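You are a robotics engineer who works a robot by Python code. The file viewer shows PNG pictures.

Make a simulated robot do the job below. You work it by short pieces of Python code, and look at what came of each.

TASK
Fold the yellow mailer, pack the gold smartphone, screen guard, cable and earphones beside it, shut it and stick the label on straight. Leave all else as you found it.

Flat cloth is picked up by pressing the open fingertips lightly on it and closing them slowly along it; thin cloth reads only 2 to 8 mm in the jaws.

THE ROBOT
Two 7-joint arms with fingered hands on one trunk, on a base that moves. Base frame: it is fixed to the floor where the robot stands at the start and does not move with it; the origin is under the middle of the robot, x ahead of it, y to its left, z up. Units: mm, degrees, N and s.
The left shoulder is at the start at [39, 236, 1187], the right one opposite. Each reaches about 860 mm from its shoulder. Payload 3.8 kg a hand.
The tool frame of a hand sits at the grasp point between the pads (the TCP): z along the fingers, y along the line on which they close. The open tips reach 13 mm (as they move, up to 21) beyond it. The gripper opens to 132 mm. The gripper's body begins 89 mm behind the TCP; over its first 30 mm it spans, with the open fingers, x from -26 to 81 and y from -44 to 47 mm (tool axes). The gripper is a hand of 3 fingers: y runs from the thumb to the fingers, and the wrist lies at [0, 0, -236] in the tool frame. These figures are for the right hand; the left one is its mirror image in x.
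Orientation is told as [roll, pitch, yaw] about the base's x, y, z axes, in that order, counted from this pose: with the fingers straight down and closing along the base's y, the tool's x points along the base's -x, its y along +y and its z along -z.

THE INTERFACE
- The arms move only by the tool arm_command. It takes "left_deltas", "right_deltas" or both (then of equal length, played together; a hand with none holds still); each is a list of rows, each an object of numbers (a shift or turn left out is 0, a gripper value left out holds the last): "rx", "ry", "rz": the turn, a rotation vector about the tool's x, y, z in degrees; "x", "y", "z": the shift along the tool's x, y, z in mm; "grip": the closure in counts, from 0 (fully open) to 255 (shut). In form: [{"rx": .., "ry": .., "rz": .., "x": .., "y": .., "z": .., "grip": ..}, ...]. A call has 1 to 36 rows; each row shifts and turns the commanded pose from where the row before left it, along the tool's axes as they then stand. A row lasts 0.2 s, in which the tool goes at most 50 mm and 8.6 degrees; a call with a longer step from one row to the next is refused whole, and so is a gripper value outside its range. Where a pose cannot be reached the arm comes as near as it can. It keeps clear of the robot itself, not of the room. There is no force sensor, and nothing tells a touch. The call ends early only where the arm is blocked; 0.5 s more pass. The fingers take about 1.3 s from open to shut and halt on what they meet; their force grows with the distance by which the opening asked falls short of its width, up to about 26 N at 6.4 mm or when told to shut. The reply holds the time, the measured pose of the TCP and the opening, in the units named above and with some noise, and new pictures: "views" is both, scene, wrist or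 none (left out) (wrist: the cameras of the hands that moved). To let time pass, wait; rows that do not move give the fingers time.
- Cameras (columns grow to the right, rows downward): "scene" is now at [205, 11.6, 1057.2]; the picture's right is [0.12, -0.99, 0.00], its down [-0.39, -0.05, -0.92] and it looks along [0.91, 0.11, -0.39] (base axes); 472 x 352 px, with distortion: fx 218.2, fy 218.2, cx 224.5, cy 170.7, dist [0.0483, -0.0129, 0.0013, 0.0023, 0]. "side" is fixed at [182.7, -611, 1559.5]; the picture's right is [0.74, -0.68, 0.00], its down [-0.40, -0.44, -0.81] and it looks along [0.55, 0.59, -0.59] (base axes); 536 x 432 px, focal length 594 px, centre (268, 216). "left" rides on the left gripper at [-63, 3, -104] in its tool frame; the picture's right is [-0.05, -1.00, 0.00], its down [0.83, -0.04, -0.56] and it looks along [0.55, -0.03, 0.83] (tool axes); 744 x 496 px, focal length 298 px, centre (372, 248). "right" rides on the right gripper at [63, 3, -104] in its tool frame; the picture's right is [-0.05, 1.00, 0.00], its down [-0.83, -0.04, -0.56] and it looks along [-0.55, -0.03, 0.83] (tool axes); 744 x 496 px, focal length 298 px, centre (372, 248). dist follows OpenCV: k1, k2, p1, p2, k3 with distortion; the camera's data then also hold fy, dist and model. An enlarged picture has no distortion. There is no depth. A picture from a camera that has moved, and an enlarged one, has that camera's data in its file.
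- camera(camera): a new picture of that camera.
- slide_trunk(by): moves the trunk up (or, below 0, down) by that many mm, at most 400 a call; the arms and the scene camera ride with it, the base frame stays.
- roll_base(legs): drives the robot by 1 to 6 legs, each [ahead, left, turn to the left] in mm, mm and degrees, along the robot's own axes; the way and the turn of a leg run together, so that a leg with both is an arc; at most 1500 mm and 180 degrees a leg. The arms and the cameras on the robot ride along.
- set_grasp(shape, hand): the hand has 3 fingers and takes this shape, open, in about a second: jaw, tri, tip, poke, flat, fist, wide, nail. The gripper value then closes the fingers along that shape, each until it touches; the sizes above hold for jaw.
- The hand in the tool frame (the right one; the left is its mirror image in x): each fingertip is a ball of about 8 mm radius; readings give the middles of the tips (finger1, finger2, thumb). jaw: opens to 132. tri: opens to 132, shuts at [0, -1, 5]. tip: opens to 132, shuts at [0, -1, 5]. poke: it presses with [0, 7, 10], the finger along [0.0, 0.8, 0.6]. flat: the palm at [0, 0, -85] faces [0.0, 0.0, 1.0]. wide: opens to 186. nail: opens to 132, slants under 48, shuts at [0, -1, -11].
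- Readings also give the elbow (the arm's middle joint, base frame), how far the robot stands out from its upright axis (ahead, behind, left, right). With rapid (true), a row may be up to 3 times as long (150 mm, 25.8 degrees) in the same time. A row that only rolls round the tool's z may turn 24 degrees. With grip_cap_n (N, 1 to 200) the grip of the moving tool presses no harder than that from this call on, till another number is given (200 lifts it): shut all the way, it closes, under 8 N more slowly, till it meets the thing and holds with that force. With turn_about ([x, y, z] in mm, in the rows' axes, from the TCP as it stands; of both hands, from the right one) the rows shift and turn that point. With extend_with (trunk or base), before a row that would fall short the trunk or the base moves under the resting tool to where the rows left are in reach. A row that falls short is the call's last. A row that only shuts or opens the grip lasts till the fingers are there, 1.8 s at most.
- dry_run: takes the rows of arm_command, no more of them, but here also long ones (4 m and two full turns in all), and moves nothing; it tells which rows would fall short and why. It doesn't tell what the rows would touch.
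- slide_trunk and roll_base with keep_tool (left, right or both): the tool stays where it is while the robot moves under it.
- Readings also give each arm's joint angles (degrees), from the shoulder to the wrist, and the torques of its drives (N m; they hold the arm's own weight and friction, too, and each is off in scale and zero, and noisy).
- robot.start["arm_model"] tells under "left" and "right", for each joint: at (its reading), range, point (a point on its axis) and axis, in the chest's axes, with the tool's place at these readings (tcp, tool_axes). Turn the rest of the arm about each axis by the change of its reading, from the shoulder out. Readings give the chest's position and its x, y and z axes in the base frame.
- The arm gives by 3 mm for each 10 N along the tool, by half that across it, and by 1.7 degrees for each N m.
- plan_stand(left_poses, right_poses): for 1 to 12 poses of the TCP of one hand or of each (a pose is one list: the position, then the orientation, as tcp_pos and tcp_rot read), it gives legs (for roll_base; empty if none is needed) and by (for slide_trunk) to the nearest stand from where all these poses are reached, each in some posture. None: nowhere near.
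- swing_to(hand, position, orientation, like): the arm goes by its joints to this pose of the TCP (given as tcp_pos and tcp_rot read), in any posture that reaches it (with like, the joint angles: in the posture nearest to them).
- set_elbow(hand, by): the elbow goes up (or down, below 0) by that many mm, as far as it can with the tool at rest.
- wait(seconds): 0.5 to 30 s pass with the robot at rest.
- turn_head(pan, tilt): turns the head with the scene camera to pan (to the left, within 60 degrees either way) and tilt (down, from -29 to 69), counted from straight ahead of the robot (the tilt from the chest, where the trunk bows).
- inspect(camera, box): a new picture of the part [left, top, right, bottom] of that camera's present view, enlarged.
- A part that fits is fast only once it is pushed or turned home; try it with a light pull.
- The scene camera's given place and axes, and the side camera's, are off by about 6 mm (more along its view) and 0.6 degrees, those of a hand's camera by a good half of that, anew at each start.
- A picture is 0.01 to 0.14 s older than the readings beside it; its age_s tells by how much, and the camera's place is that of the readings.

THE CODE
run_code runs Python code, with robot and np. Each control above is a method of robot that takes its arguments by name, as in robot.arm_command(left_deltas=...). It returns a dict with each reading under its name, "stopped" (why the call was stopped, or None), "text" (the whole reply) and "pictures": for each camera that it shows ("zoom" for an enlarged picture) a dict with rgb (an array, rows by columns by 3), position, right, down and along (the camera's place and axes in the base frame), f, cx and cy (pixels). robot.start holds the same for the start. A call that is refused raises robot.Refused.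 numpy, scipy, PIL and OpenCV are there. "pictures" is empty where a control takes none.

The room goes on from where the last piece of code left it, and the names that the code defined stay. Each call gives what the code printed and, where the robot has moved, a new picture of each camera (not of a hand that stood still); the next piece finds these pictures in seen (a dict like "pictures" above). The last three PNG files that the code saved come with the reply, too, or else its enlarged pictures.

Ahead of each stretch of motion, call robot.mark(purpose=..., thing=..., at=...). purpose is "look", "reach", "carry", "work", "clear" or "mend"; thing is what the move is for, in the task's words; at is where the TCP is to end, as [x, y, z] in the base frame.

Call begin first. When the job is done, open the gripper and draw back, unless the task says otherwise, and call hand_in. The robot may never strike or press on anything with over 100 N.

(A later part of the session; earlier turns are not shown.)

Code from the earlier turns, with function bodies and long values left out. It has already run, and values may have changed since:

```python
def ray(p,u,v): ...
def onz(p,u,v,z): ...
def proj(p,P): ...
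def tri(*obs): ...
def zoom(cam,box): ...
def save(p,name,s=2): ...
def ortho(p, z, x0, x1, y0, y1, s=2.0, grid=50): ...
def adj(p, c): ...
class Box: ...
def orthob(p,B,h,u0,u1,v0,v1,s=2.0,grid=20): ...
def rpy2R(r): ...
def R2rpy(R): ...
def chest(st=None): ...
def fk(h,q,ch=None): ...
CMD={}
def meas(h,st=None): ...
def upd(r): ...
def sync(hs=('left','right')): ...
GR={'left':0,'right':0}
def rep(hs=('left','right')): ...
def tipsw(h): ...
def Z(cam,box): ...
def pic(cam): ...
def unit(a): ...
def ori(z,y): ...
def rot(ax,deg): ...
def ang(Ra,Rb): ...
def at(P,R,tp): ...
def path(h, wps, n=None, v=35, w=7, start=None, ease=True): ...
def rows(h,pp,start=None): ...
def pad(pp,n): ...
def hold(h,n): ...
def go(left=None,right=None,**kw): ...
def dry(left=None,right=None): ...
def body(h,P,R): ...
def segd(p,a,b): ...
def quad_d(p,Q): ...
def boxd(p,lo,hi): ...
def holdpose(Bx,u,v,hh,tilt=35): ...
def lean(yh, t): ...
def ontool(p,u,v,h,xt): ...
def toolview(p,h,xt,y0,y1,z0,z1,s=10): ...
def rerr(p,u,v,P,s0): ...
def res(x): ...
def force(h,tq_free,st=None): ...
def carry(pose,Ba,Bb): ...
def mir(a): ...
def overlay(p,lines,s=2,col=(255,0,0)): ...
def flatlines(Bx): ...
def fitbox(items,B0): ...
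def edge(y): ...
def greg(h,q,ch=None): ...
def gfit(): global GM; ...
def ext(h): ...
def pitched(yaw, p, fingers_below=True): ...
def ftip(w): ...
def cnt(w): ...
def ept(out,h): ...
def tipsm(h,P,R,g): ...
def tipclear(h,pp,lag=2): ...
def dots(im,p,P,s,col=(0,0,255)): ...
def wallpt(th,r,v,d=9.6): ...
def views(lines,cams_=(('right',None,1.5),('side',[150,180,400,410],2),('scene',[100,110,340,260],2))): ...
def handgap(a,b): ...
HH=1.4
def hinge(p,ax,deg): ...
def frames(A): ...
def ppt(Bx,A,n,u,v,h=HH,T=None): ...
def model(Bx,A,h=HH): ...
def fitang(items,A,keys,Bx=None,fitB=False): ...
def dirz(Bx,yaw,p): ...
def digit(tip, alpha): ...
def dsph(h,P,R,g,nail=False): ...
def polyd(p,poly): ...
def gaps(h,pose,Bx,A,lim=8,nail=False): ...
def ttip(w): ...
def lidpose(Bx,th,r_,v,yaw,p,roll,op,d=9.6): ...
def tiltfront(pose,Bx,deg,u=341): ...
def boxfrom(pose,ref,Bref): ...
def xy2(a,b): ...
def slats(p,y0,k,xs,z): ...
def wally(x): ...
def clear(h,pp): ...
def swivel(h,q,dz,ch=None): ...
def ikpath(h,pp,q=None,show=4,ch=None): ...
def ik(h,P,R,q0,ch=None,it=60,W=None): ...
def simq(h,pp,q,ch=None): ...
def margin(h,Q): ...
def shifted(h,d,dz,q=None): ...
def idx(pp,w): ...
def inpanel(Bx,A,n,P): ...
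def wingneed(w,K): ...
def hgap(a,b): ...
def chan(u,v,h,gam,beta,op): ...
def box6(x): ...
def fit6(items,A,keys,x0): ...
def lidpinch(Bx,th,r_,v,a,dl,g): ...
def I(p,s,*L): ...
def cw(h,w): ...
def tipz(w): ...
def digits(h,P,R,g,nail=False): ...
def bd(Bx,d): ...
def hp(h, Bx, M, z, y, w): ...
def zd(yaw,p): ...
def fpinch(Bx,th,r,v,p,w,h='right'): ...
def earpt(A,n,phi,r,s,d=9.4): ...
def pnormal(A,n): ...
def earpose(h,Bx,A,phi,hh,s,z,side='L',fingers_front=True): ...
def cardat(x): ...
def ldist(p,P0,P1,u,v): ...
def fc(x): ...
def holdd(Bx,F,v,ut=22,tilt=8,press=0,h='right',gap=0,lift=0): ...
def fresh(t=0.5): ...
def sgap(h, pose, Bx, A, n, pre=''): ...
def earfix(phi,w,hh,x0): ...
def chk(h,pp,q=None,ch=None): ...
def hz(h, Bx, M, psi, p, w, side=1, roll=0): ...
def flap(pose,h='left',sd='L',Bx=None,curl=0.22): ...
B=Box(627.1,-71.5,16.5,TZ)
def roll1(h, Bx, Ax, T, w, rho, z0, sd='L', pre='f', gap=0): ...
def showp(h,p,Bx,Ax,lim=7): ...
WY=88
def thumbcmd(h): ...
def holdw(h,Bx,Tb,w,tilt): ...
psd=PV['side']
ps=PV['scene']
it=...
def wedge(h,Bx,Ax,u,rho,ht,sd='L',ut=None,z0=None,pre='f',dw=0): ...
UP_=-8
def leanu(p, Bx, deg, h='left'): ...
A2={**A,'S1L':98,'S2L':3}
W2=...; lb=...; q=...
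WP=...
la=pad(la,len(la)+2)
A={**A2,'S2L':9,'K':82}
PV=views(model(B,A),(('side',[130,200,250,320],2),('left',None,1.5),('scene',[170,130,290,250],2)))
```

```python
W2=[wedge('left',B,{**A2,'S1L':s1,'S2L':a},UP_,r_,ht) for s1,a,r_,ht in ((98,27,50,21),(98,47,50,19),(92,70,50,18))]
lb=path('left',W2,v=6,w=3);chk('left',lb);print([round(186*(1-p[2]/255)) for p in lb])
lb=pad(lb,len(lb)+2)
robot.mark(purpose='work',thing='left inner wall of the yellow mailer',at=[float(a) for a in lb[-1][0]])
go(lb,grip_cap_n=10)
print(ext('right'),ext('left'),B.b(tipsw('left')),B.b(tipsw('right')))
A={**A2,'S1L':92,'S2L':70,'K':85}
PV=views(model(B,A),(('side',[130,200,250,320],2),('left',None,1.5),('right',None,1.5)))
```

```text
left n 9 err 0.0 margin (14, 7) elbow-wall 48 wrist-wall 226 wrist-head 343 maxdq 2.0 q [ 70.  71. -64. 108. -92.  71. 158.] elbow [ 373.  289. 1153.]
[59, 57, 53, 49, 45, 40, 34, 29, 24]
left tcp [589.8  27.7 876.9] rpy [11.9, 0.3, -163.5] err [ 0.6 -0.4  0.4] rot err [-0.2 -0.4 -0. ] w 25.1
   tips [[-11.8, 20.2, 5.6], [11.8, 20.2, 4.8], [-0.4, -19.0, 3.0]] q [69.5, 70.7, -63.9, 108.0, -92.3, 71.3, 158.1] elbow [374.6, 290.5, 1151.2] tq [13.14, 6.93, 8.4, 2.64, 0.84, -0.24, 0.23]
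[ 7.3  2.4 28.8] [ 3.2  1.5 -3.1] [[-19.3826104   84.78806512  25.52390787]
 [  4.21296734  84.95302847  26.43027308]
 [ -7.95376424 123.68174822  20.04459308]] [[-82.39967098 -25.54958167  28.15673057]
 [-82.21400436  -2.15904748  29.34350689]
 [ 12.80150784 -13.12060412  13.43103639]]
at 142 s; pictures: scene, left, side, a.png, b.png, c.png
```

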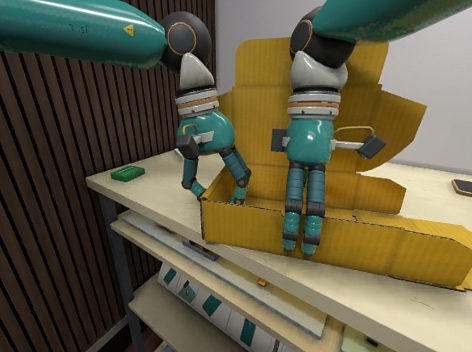

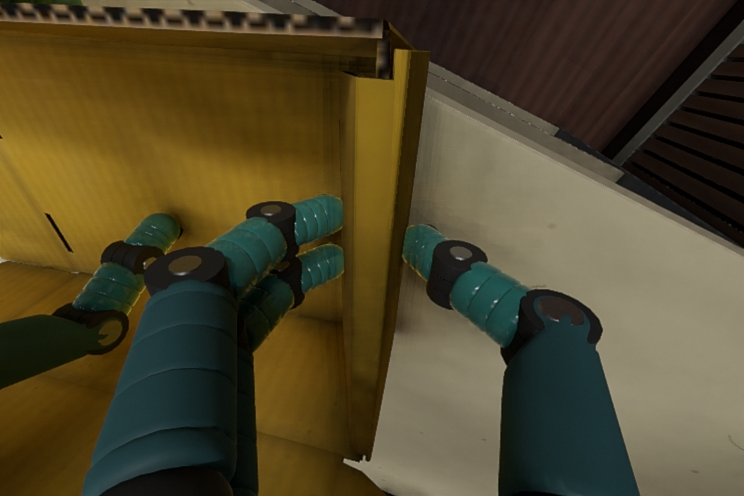

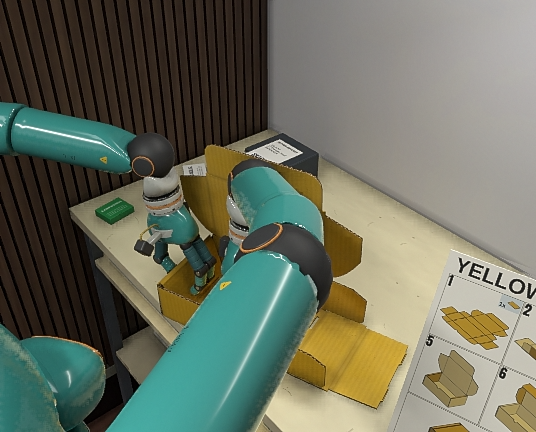

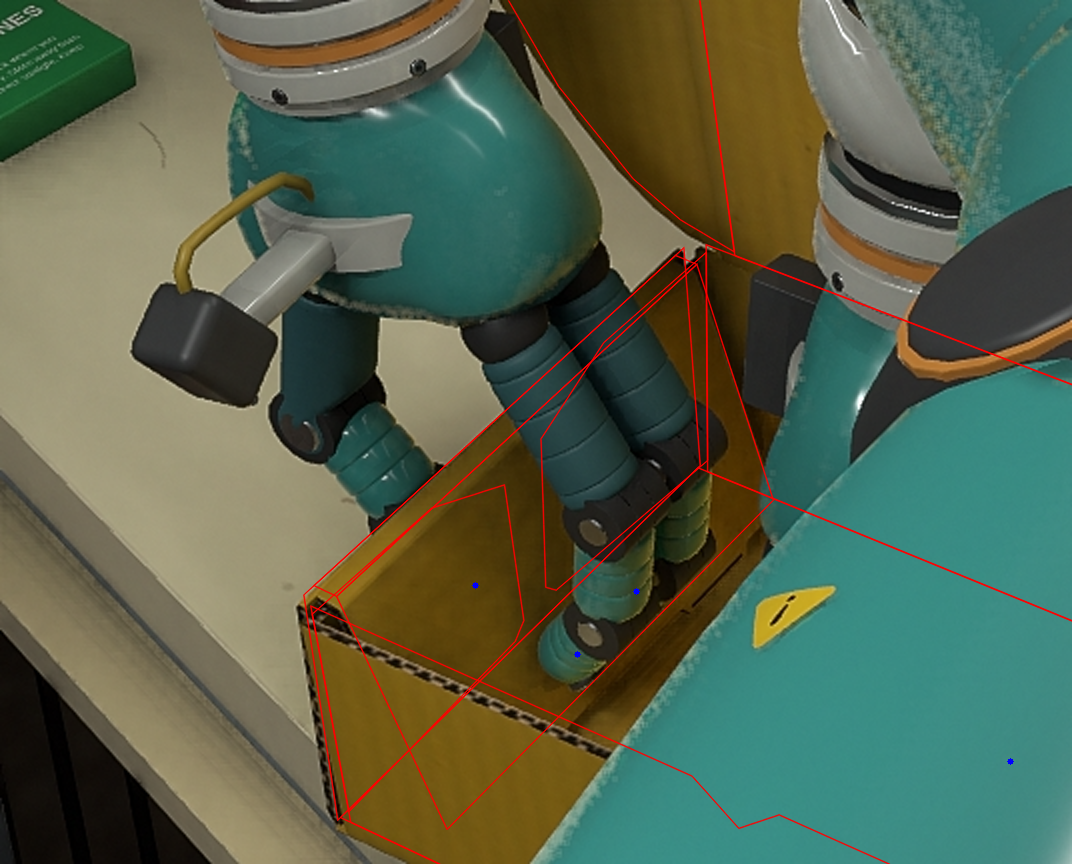

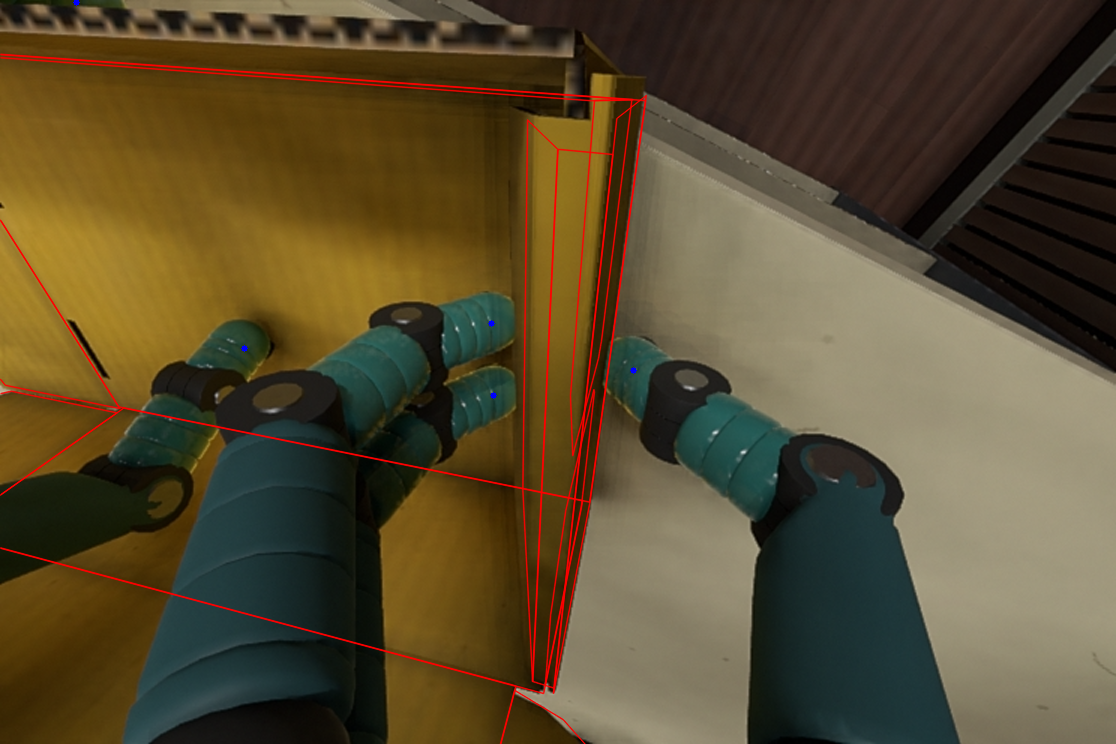

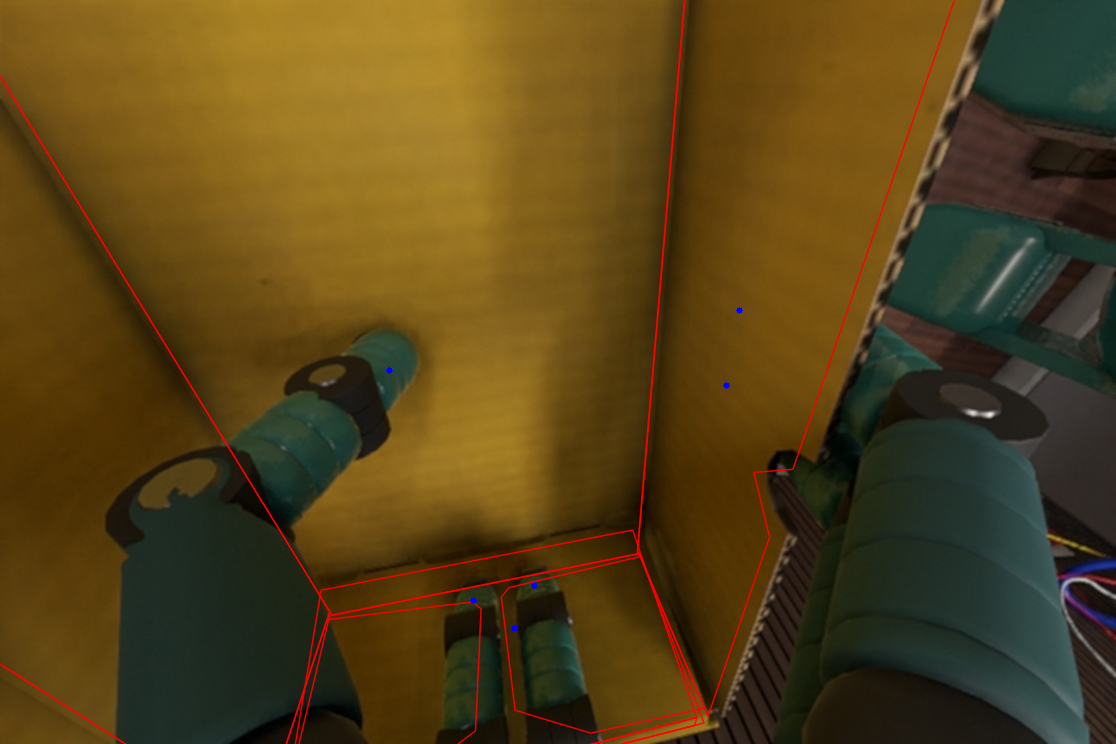

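```python
p=wedge('left',B,{**A2,'S1L':90,'S2L':90},UP_,50,18.5)
print(B.b(p[0]),B.R.T@p[1][:,2])
lb=path('left',[(p[0],p[1],cw('left',7))],n=4)+[(p[0],p[1],255)]*4
chk('left',lb)
robot.mark(purpose='work',thing='left inner wall of the yellow mailer, tabs into the slots',at=[float(a) for a in lb[-1][0]])
r=go(lb,grip_cap_n=200)
print(r['text'][:300])
print(ext('right'),ext('left'),B.b(tipsw('left')),B.b(tipsw('right')))
A={**A2,'S1L':90,'S2L':90,'K':86}
p1=Z('right',[200,330,480,496]);p2=Z('left',[280,0,480,160]);p3=Z('side',[140,220,240,320])
save(p1,'a.png',1.7);save(p2,'b.png',1.5);save(p3,'c.png',2)
```

```text
[ -8.         113.31365459  24.27605009] [ 1.17738610e-18 -1.03034354e-01 -9.94677798e-01]
left n 8 err 0.0 margin (11, 7) elbow-wall 77 wrist-wall 289 wrist-head 337 maxdq 1.0 q [ 72.  68. -66. 107. -94.  77. 160.] elbow [ 385.  280. 1153.]
left tcp [588.6  29.9 877.4] rpy [6.8, 0.4, -163.3] err [ 1.4 -5.   3.1] rot err [-0.7 -0.6  0.2] w 22.7
   tips [[-11.9, 18.4, 4.6], [11.3, 19.4, 4.9], [0.1, -16.1, 3.4]] q [72.1, 68.5, -65.7, 107.3, -94.2, 76.1, 160.6] elbow [386.4, 277.6, 1152.0] tq [10.22, 10.4, 5.1, 0.86, 0.14, 1.83, 0.16]
t: 143.8
left_tcp_pos: [588.6, 29.9, 877.4]
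left_tcp_rot: [6.8, 0.4, -163.3]
left_width: 22.7
left_shape: wide
left_fingertips: [[-11.9, 18.4, 4.6], [11.3, 19.4, 4.9], [0.1, -16.1, 3.4]]
left_joint angles: [72.1, 68.5, -65.7, 107.3, -94.2, 76.1, 160.6]
left_joint torques: [10.22, 10.4, 5.1, 0.86, 0.
[ 7.5  3.7 28.9] [ 5.5 -6.9  0.6] [[-19.93268577  89.30232339  24.9279729 ]
 [  3.27145064  88.35482847  24.91045683]
 [ -8.0329283  123.74346591  22.11844024]] [[-82.50186981 -25.52044197  28.07214472]
 [-82.31791846  -2.12991059  29.25924357]
 [ 12.7250535  -13.09291459  13.51262412]]
at 144 s; pictures: scene, left, side, a.png, b.png, c.png
```

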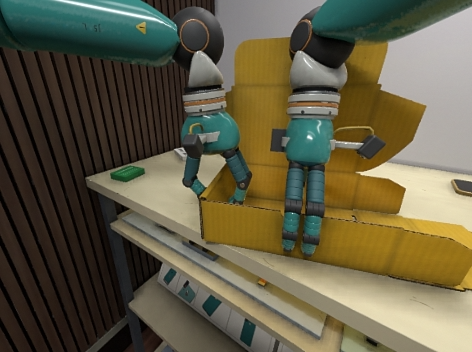

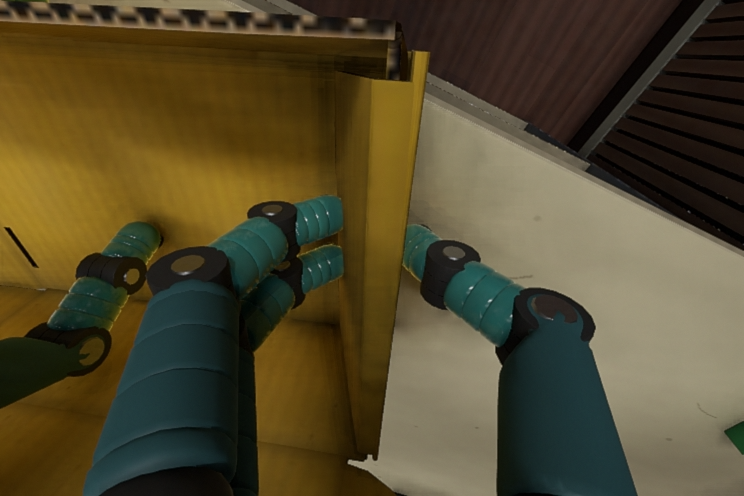

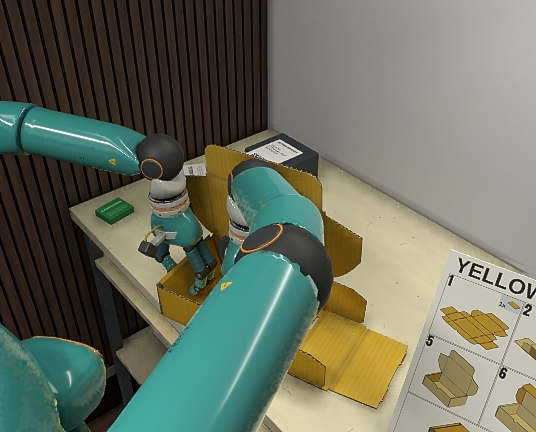

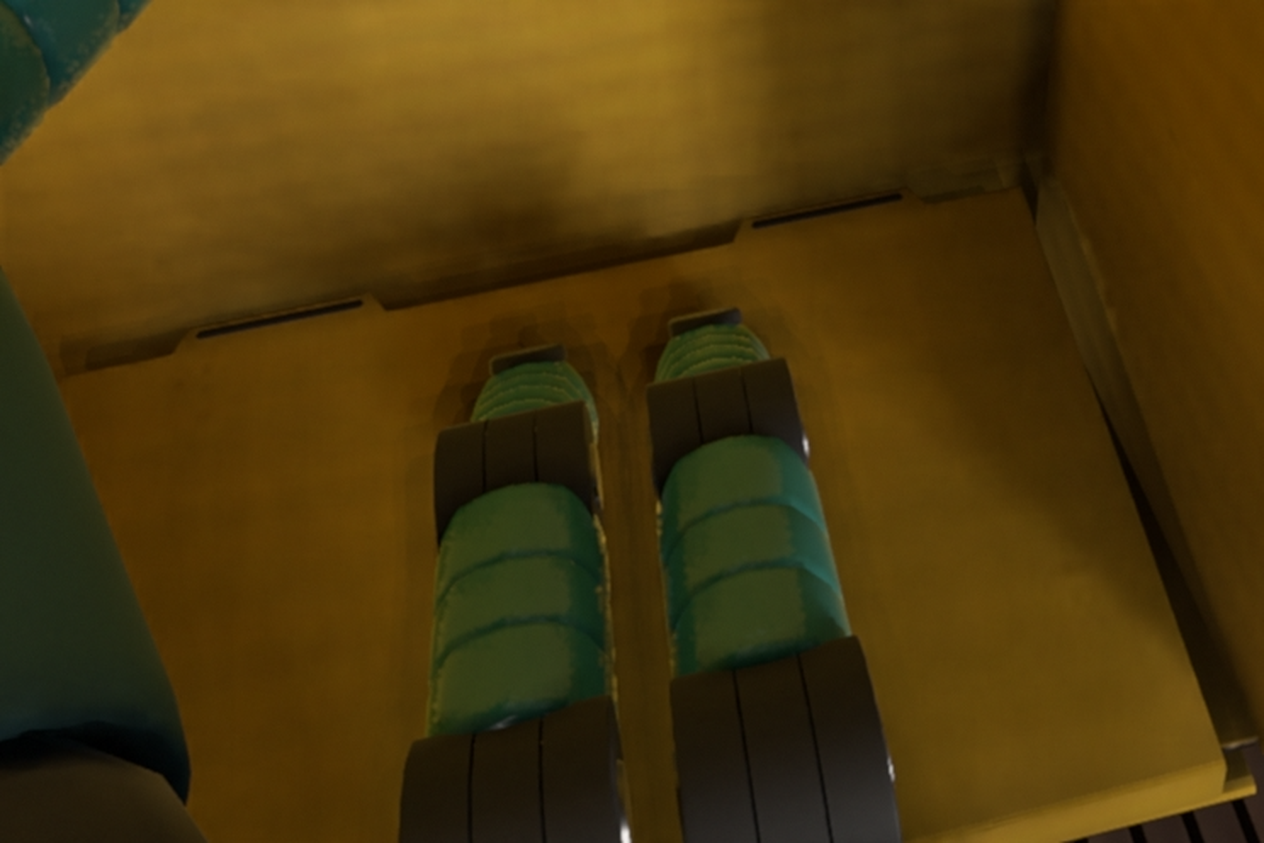

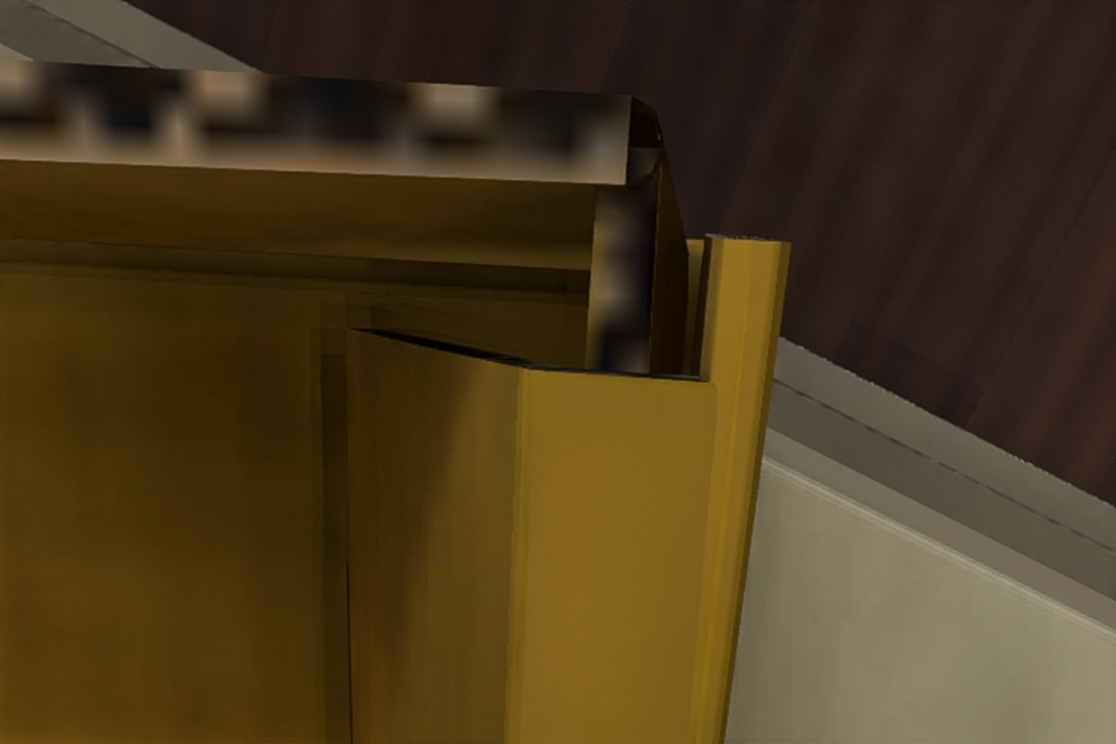

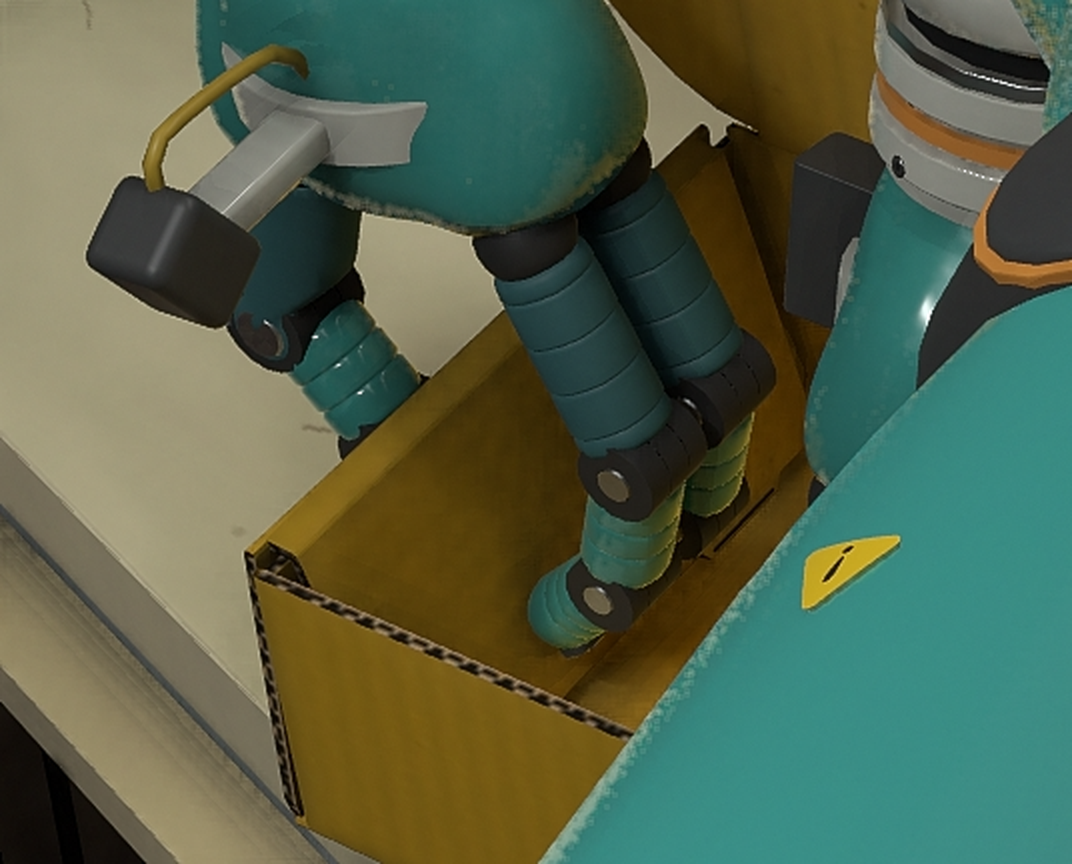

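```python
Pl,Rl=CMD['left']
piv=B.w([-8,124,21]);Rt=rot(B.R[:,0],-9)
print(B.b(piv+Rt@(B.w([-8,89,25])-piv)))
p=(piv+Rt@(Pl-piv)+[0,0,2.5],Rt@Rl,255)
lb=path('left',[p],n=3)+[p]*3
robot.mark(purpose='work',thing='left inner wall of the yellow mailer, tabs into the slots',at=[float(a) for a in p[0]])
r=go(lb)
print(ext('right'),ext('left'),B.b(tipsw('left')),B.b(tipsw('right')))
p1=Z('right',[200,330,480,496]);p2=Z('left',[280,0,480,160]);p3=Z('side',[140,220,240,320])
save(p1,'a.png',1.7);save(p2,'b.png',1.5);save(p3,'c.png',2)
```

```text
[-8.         90.05664594 30.42595964]
left tcp [587.9  36.4 878. ] rpy [14.8, 0.2, -163.4] err [ 0.8  0.9 -0.4] rot err [ 0.2 -0.2  0.1] w 14.5
   tips [[-11.7, 11.0, 3.2], [12.3, 11.1, 2.7], [0.3, -9.7, 0.7]] q [67.0, 73.2, -62.4, 108.7, -90.5, 68.2, 155.4] elbow [357.5, 299.0, 1154.0] tq [15.93, 7.96, 11.05, 2.0, 0.53, -0.91, 0.19]
[ 7.4  2.3 28.6] [ 0.4  1.4 -8.6] [[-18.61940936 103.11716616  27.6752296 ]
 [  5.3785771  103.19009118  28.26795841]
 [ -6.64552453 123.78995455  24.84646619]] [[-83.3871754  -25.58062105  28.50067348]
 [-82.09819483  -2.08671817  29.30382754]
 [ 12.89794431 -13.26956941  13.42971696]]
at 145 s; pictures: scene, left, side, a.png, b.png, c.png
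```

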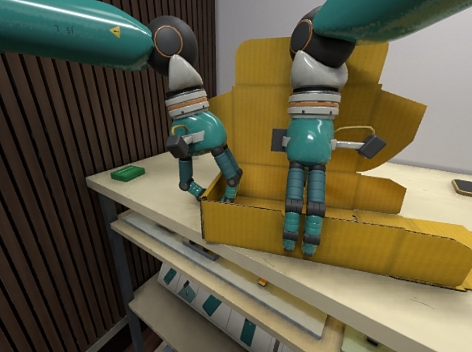

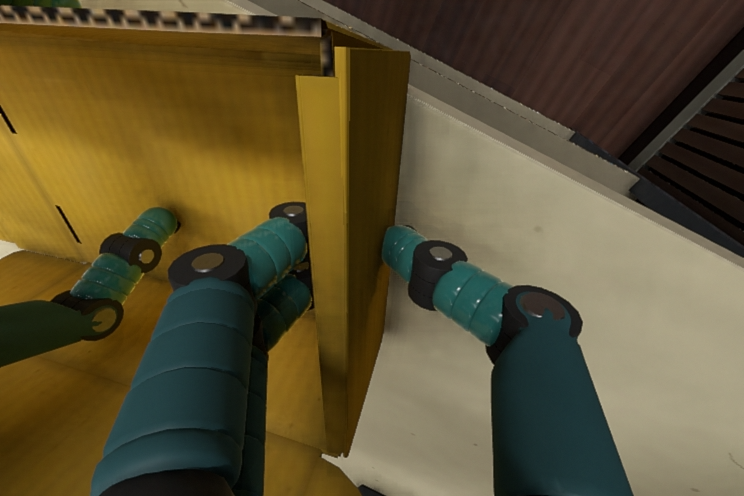

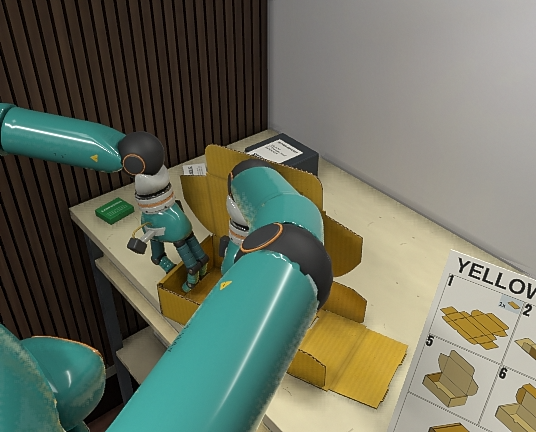

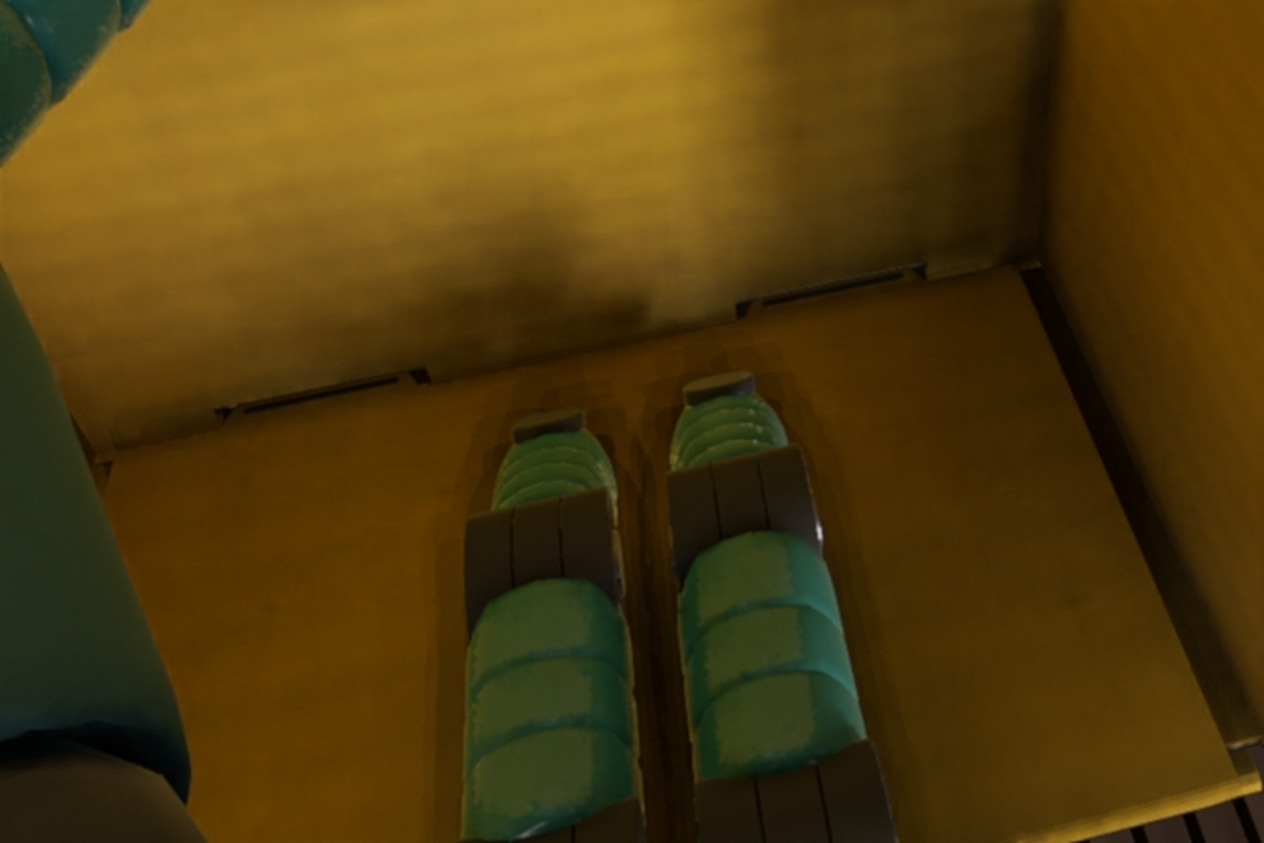

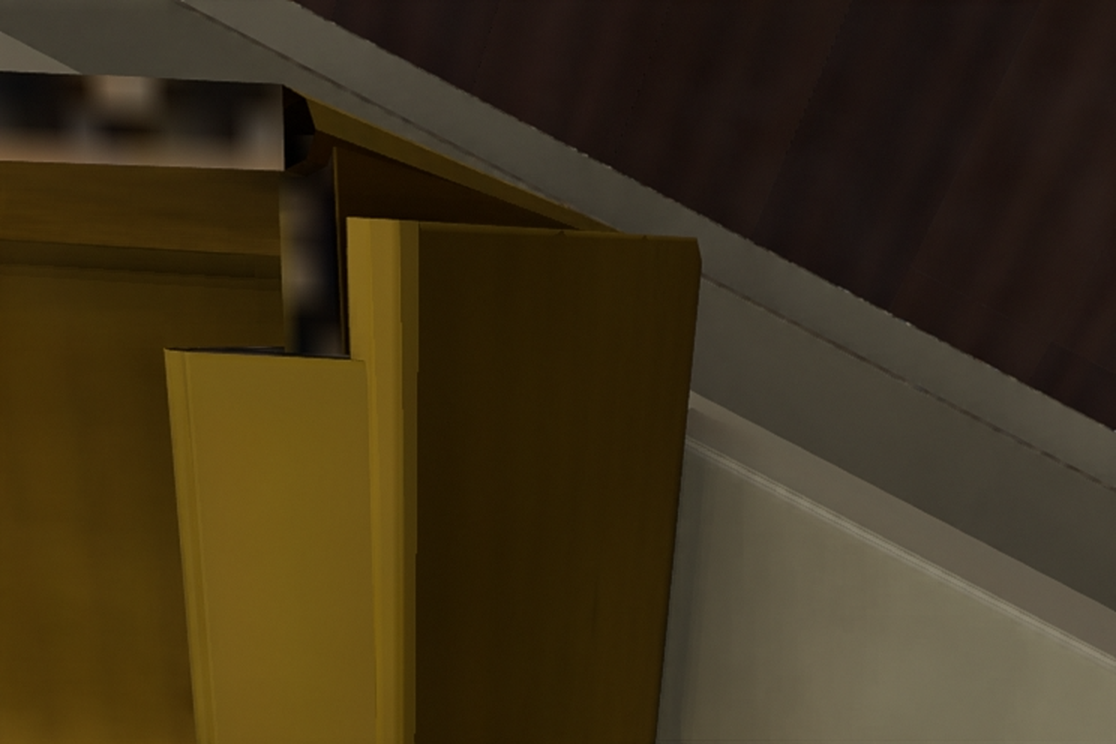

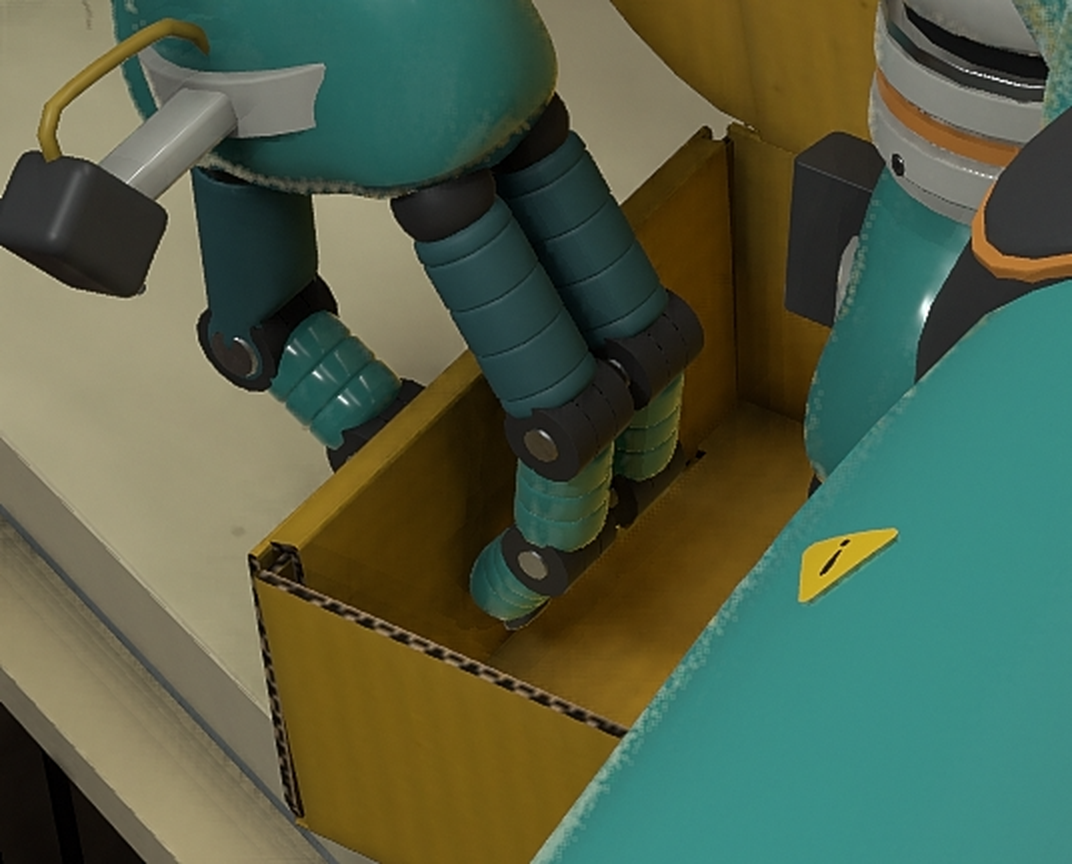

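```python
Pl,Rl=CMD['left']
piv=B.w([-8,124,25]);Rt=rot(B.R[:,0],10)
p=(piv+Rt@(Pl-piv)+[0,0,-4.5],Rt@Rl,255)
lb=path('left',[p],n=3)+[p]*2
robot.mark(purpose='work',thing='left inner wall of the yellow mailer, pressed home',at=[float(a) for a in p[0]])
r=go(lb)
print(ext('right'),ext('left'),B.b(tipsw('left')),B.b(tipsw('right')))
p1=Z('right',[230,360,430,440]);p2=Z('left',[280,0,480,160]);p3=Z('side',[140,220,240,320])
save(p1,'a.png',1.7);save(p2,'b.png',1.5);save(p3,'c.png',2)
```

```text
left tcp [586.9  34.6 876.4] rpy [5.1, 0.4, -163.5] err [-0.3 -0.5  4.3] rot err [-0.1 -0.4 -0. ] w 14.9
   tips [[-11.7, 11.0, 3.2], [12.6, 9.6, 2.8], [0.3, -9.7, 0.7]] q [72.4, 67.9, -66.0, 107.1, -95.1, 77.9, 161.1] elbow [388.6, 279.2, 1152.9] tq [13.0, 4.75, 7.75, 1.68, 0.3, -0.92, 0.21]
[ 8.6  2.1 29.1] [-1.   3.9  2.6] [[-20.09481509 101.90727726  24.10887895]
 [  4.20268012 103.33729247  24.55248131]
 [ -8.09964528 122.74756305  24.84262896]] [[-83.58578174 -25.52335342  28.41423105]
 [-82.29799012  -2.02945986  29.21956218]
 [ 12.72560722 -13.21322745  13.51130668]]
at 146 s; pictures: scene, left, side, a.png, b.png, c.png
```

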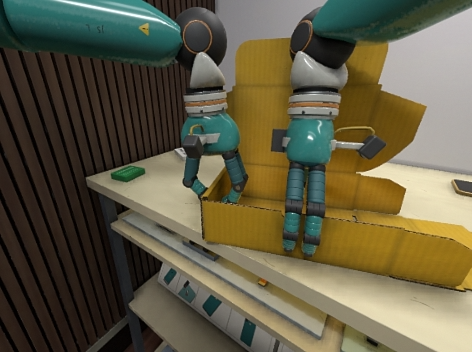

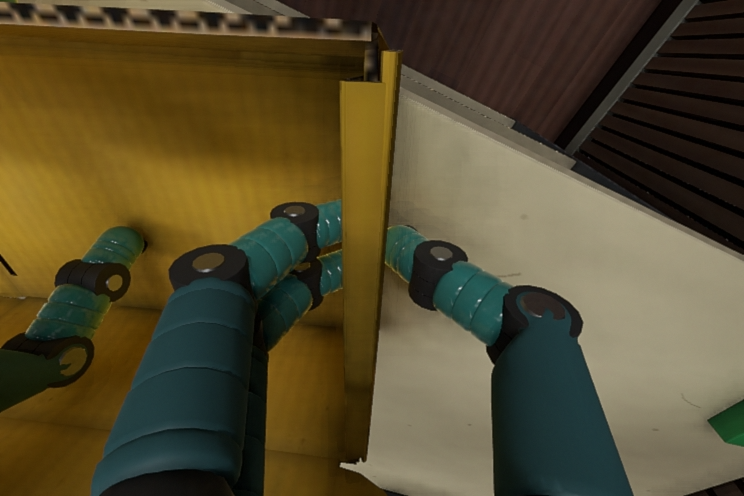

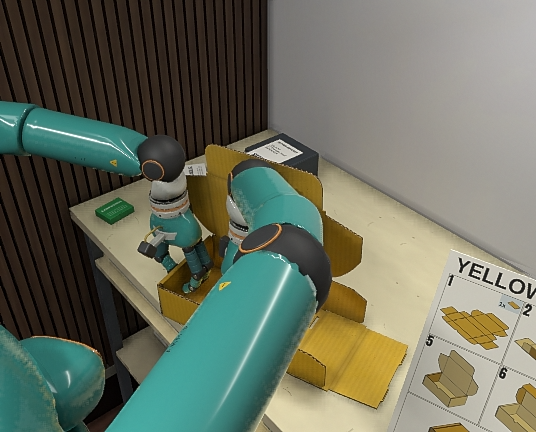

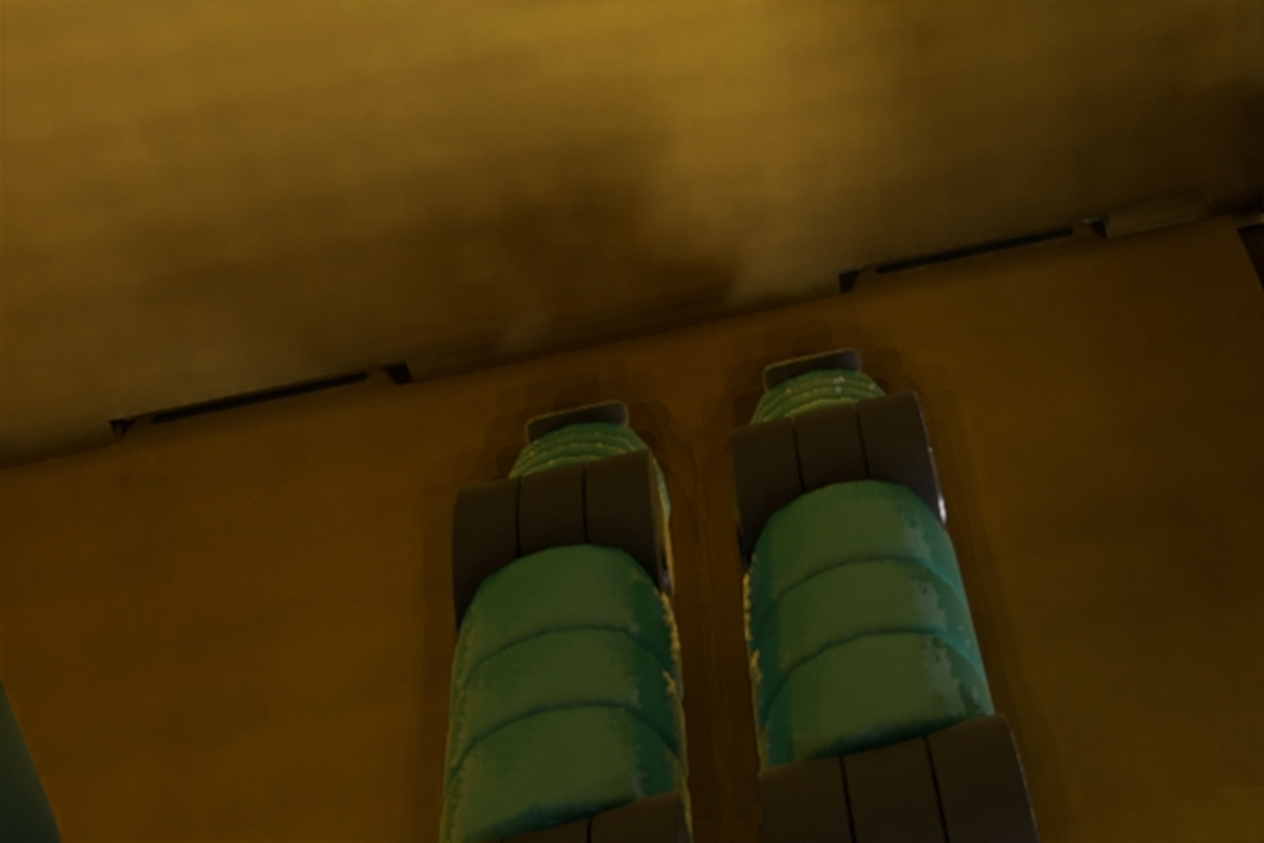

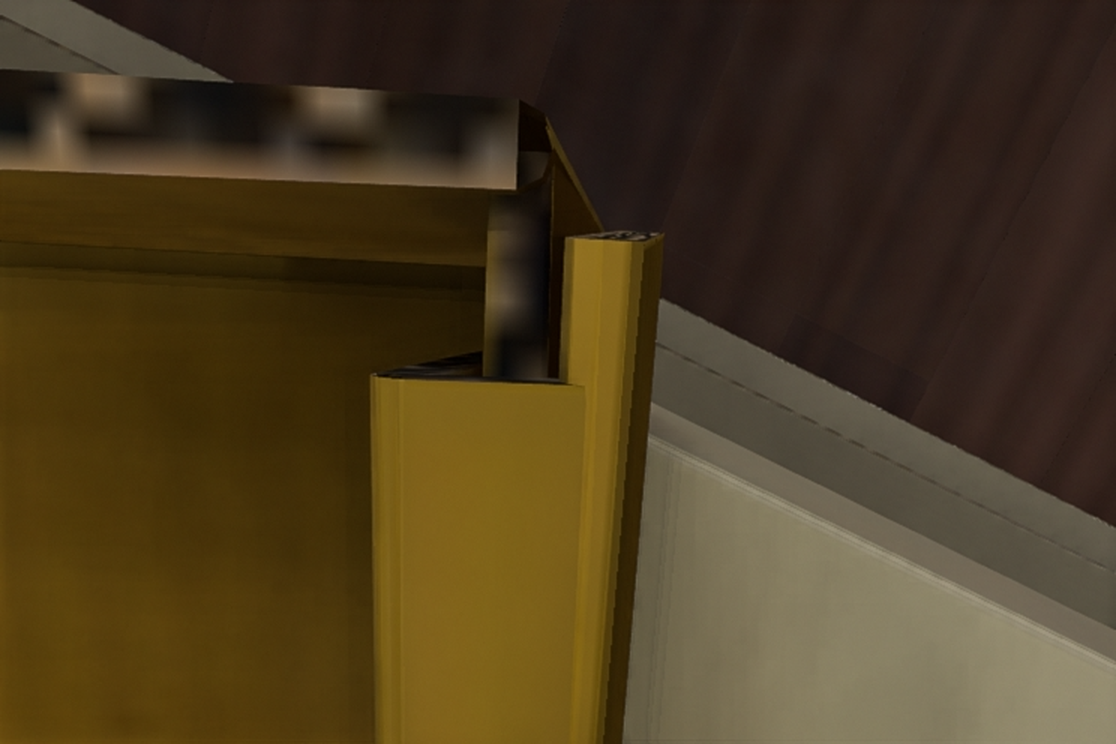

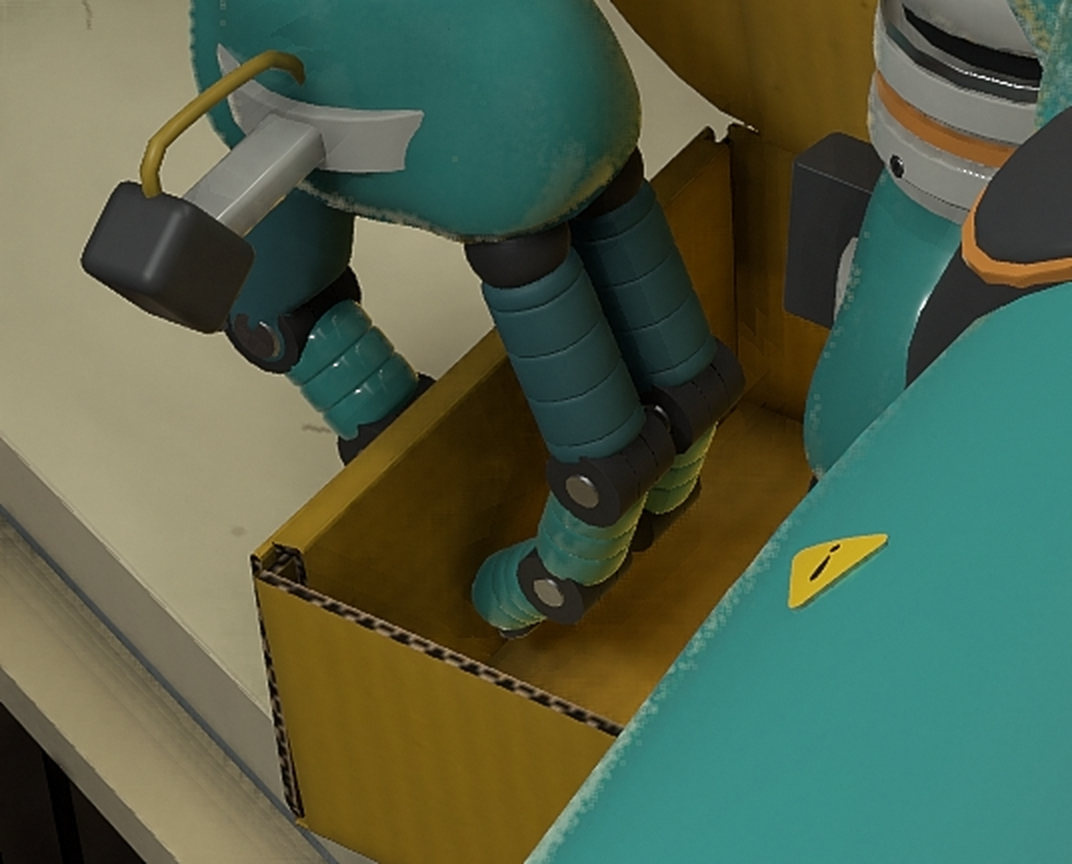

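```python
Pl,Rl=CMD['left']
p=(Pl+[0,0,4],Rl,cw('left',26))
robot.mark(purpose='work',thing='left inner wall of the yellow mailer, check that it holds',at=[float(a) for a in p[0]])
r=go([p,p,p])
print(ext('left'),B.b(tipsw('left')))
p1=Z('right',[230,360,430,440]);p2=pic('left');p3=Z('side',[140,220,240,320])
save(p1,'a.png',1.7);save(p2,'b.png',1.5);save(p3,'c.png',2)
```

```text
left tcp [587.   34.5 877.2] rpy [4.8, 0.2, -163.6] err [-0.2 -0.6  1.1] rot err [ 0.2 -0.2 -0.1] w 26.4
   tips [[-12.2, 20.7, 4.4], [12.0, 21.6, 5.1], [0.3, -21.6, 3.7]] q [72.6, 68.0, -65.9, 107.2, -94.8, 78.2, 161.2] elbow [388.6, 279.2, 1152.9] tq [12.65, 8.17, 8.05, 0.75, 0.06, -0.05, 0.11]
[ 0.2 -1.  -0.7] [[-20.57033739  92.04963122  24.50499299]
 [  3.6299828   91.05197413  23.9672356 ]
 [ -7.98684137 134.23795558  21.70661567]]
at 148 s; pictures: scene, left, side, a.png, b.png, c.png
```

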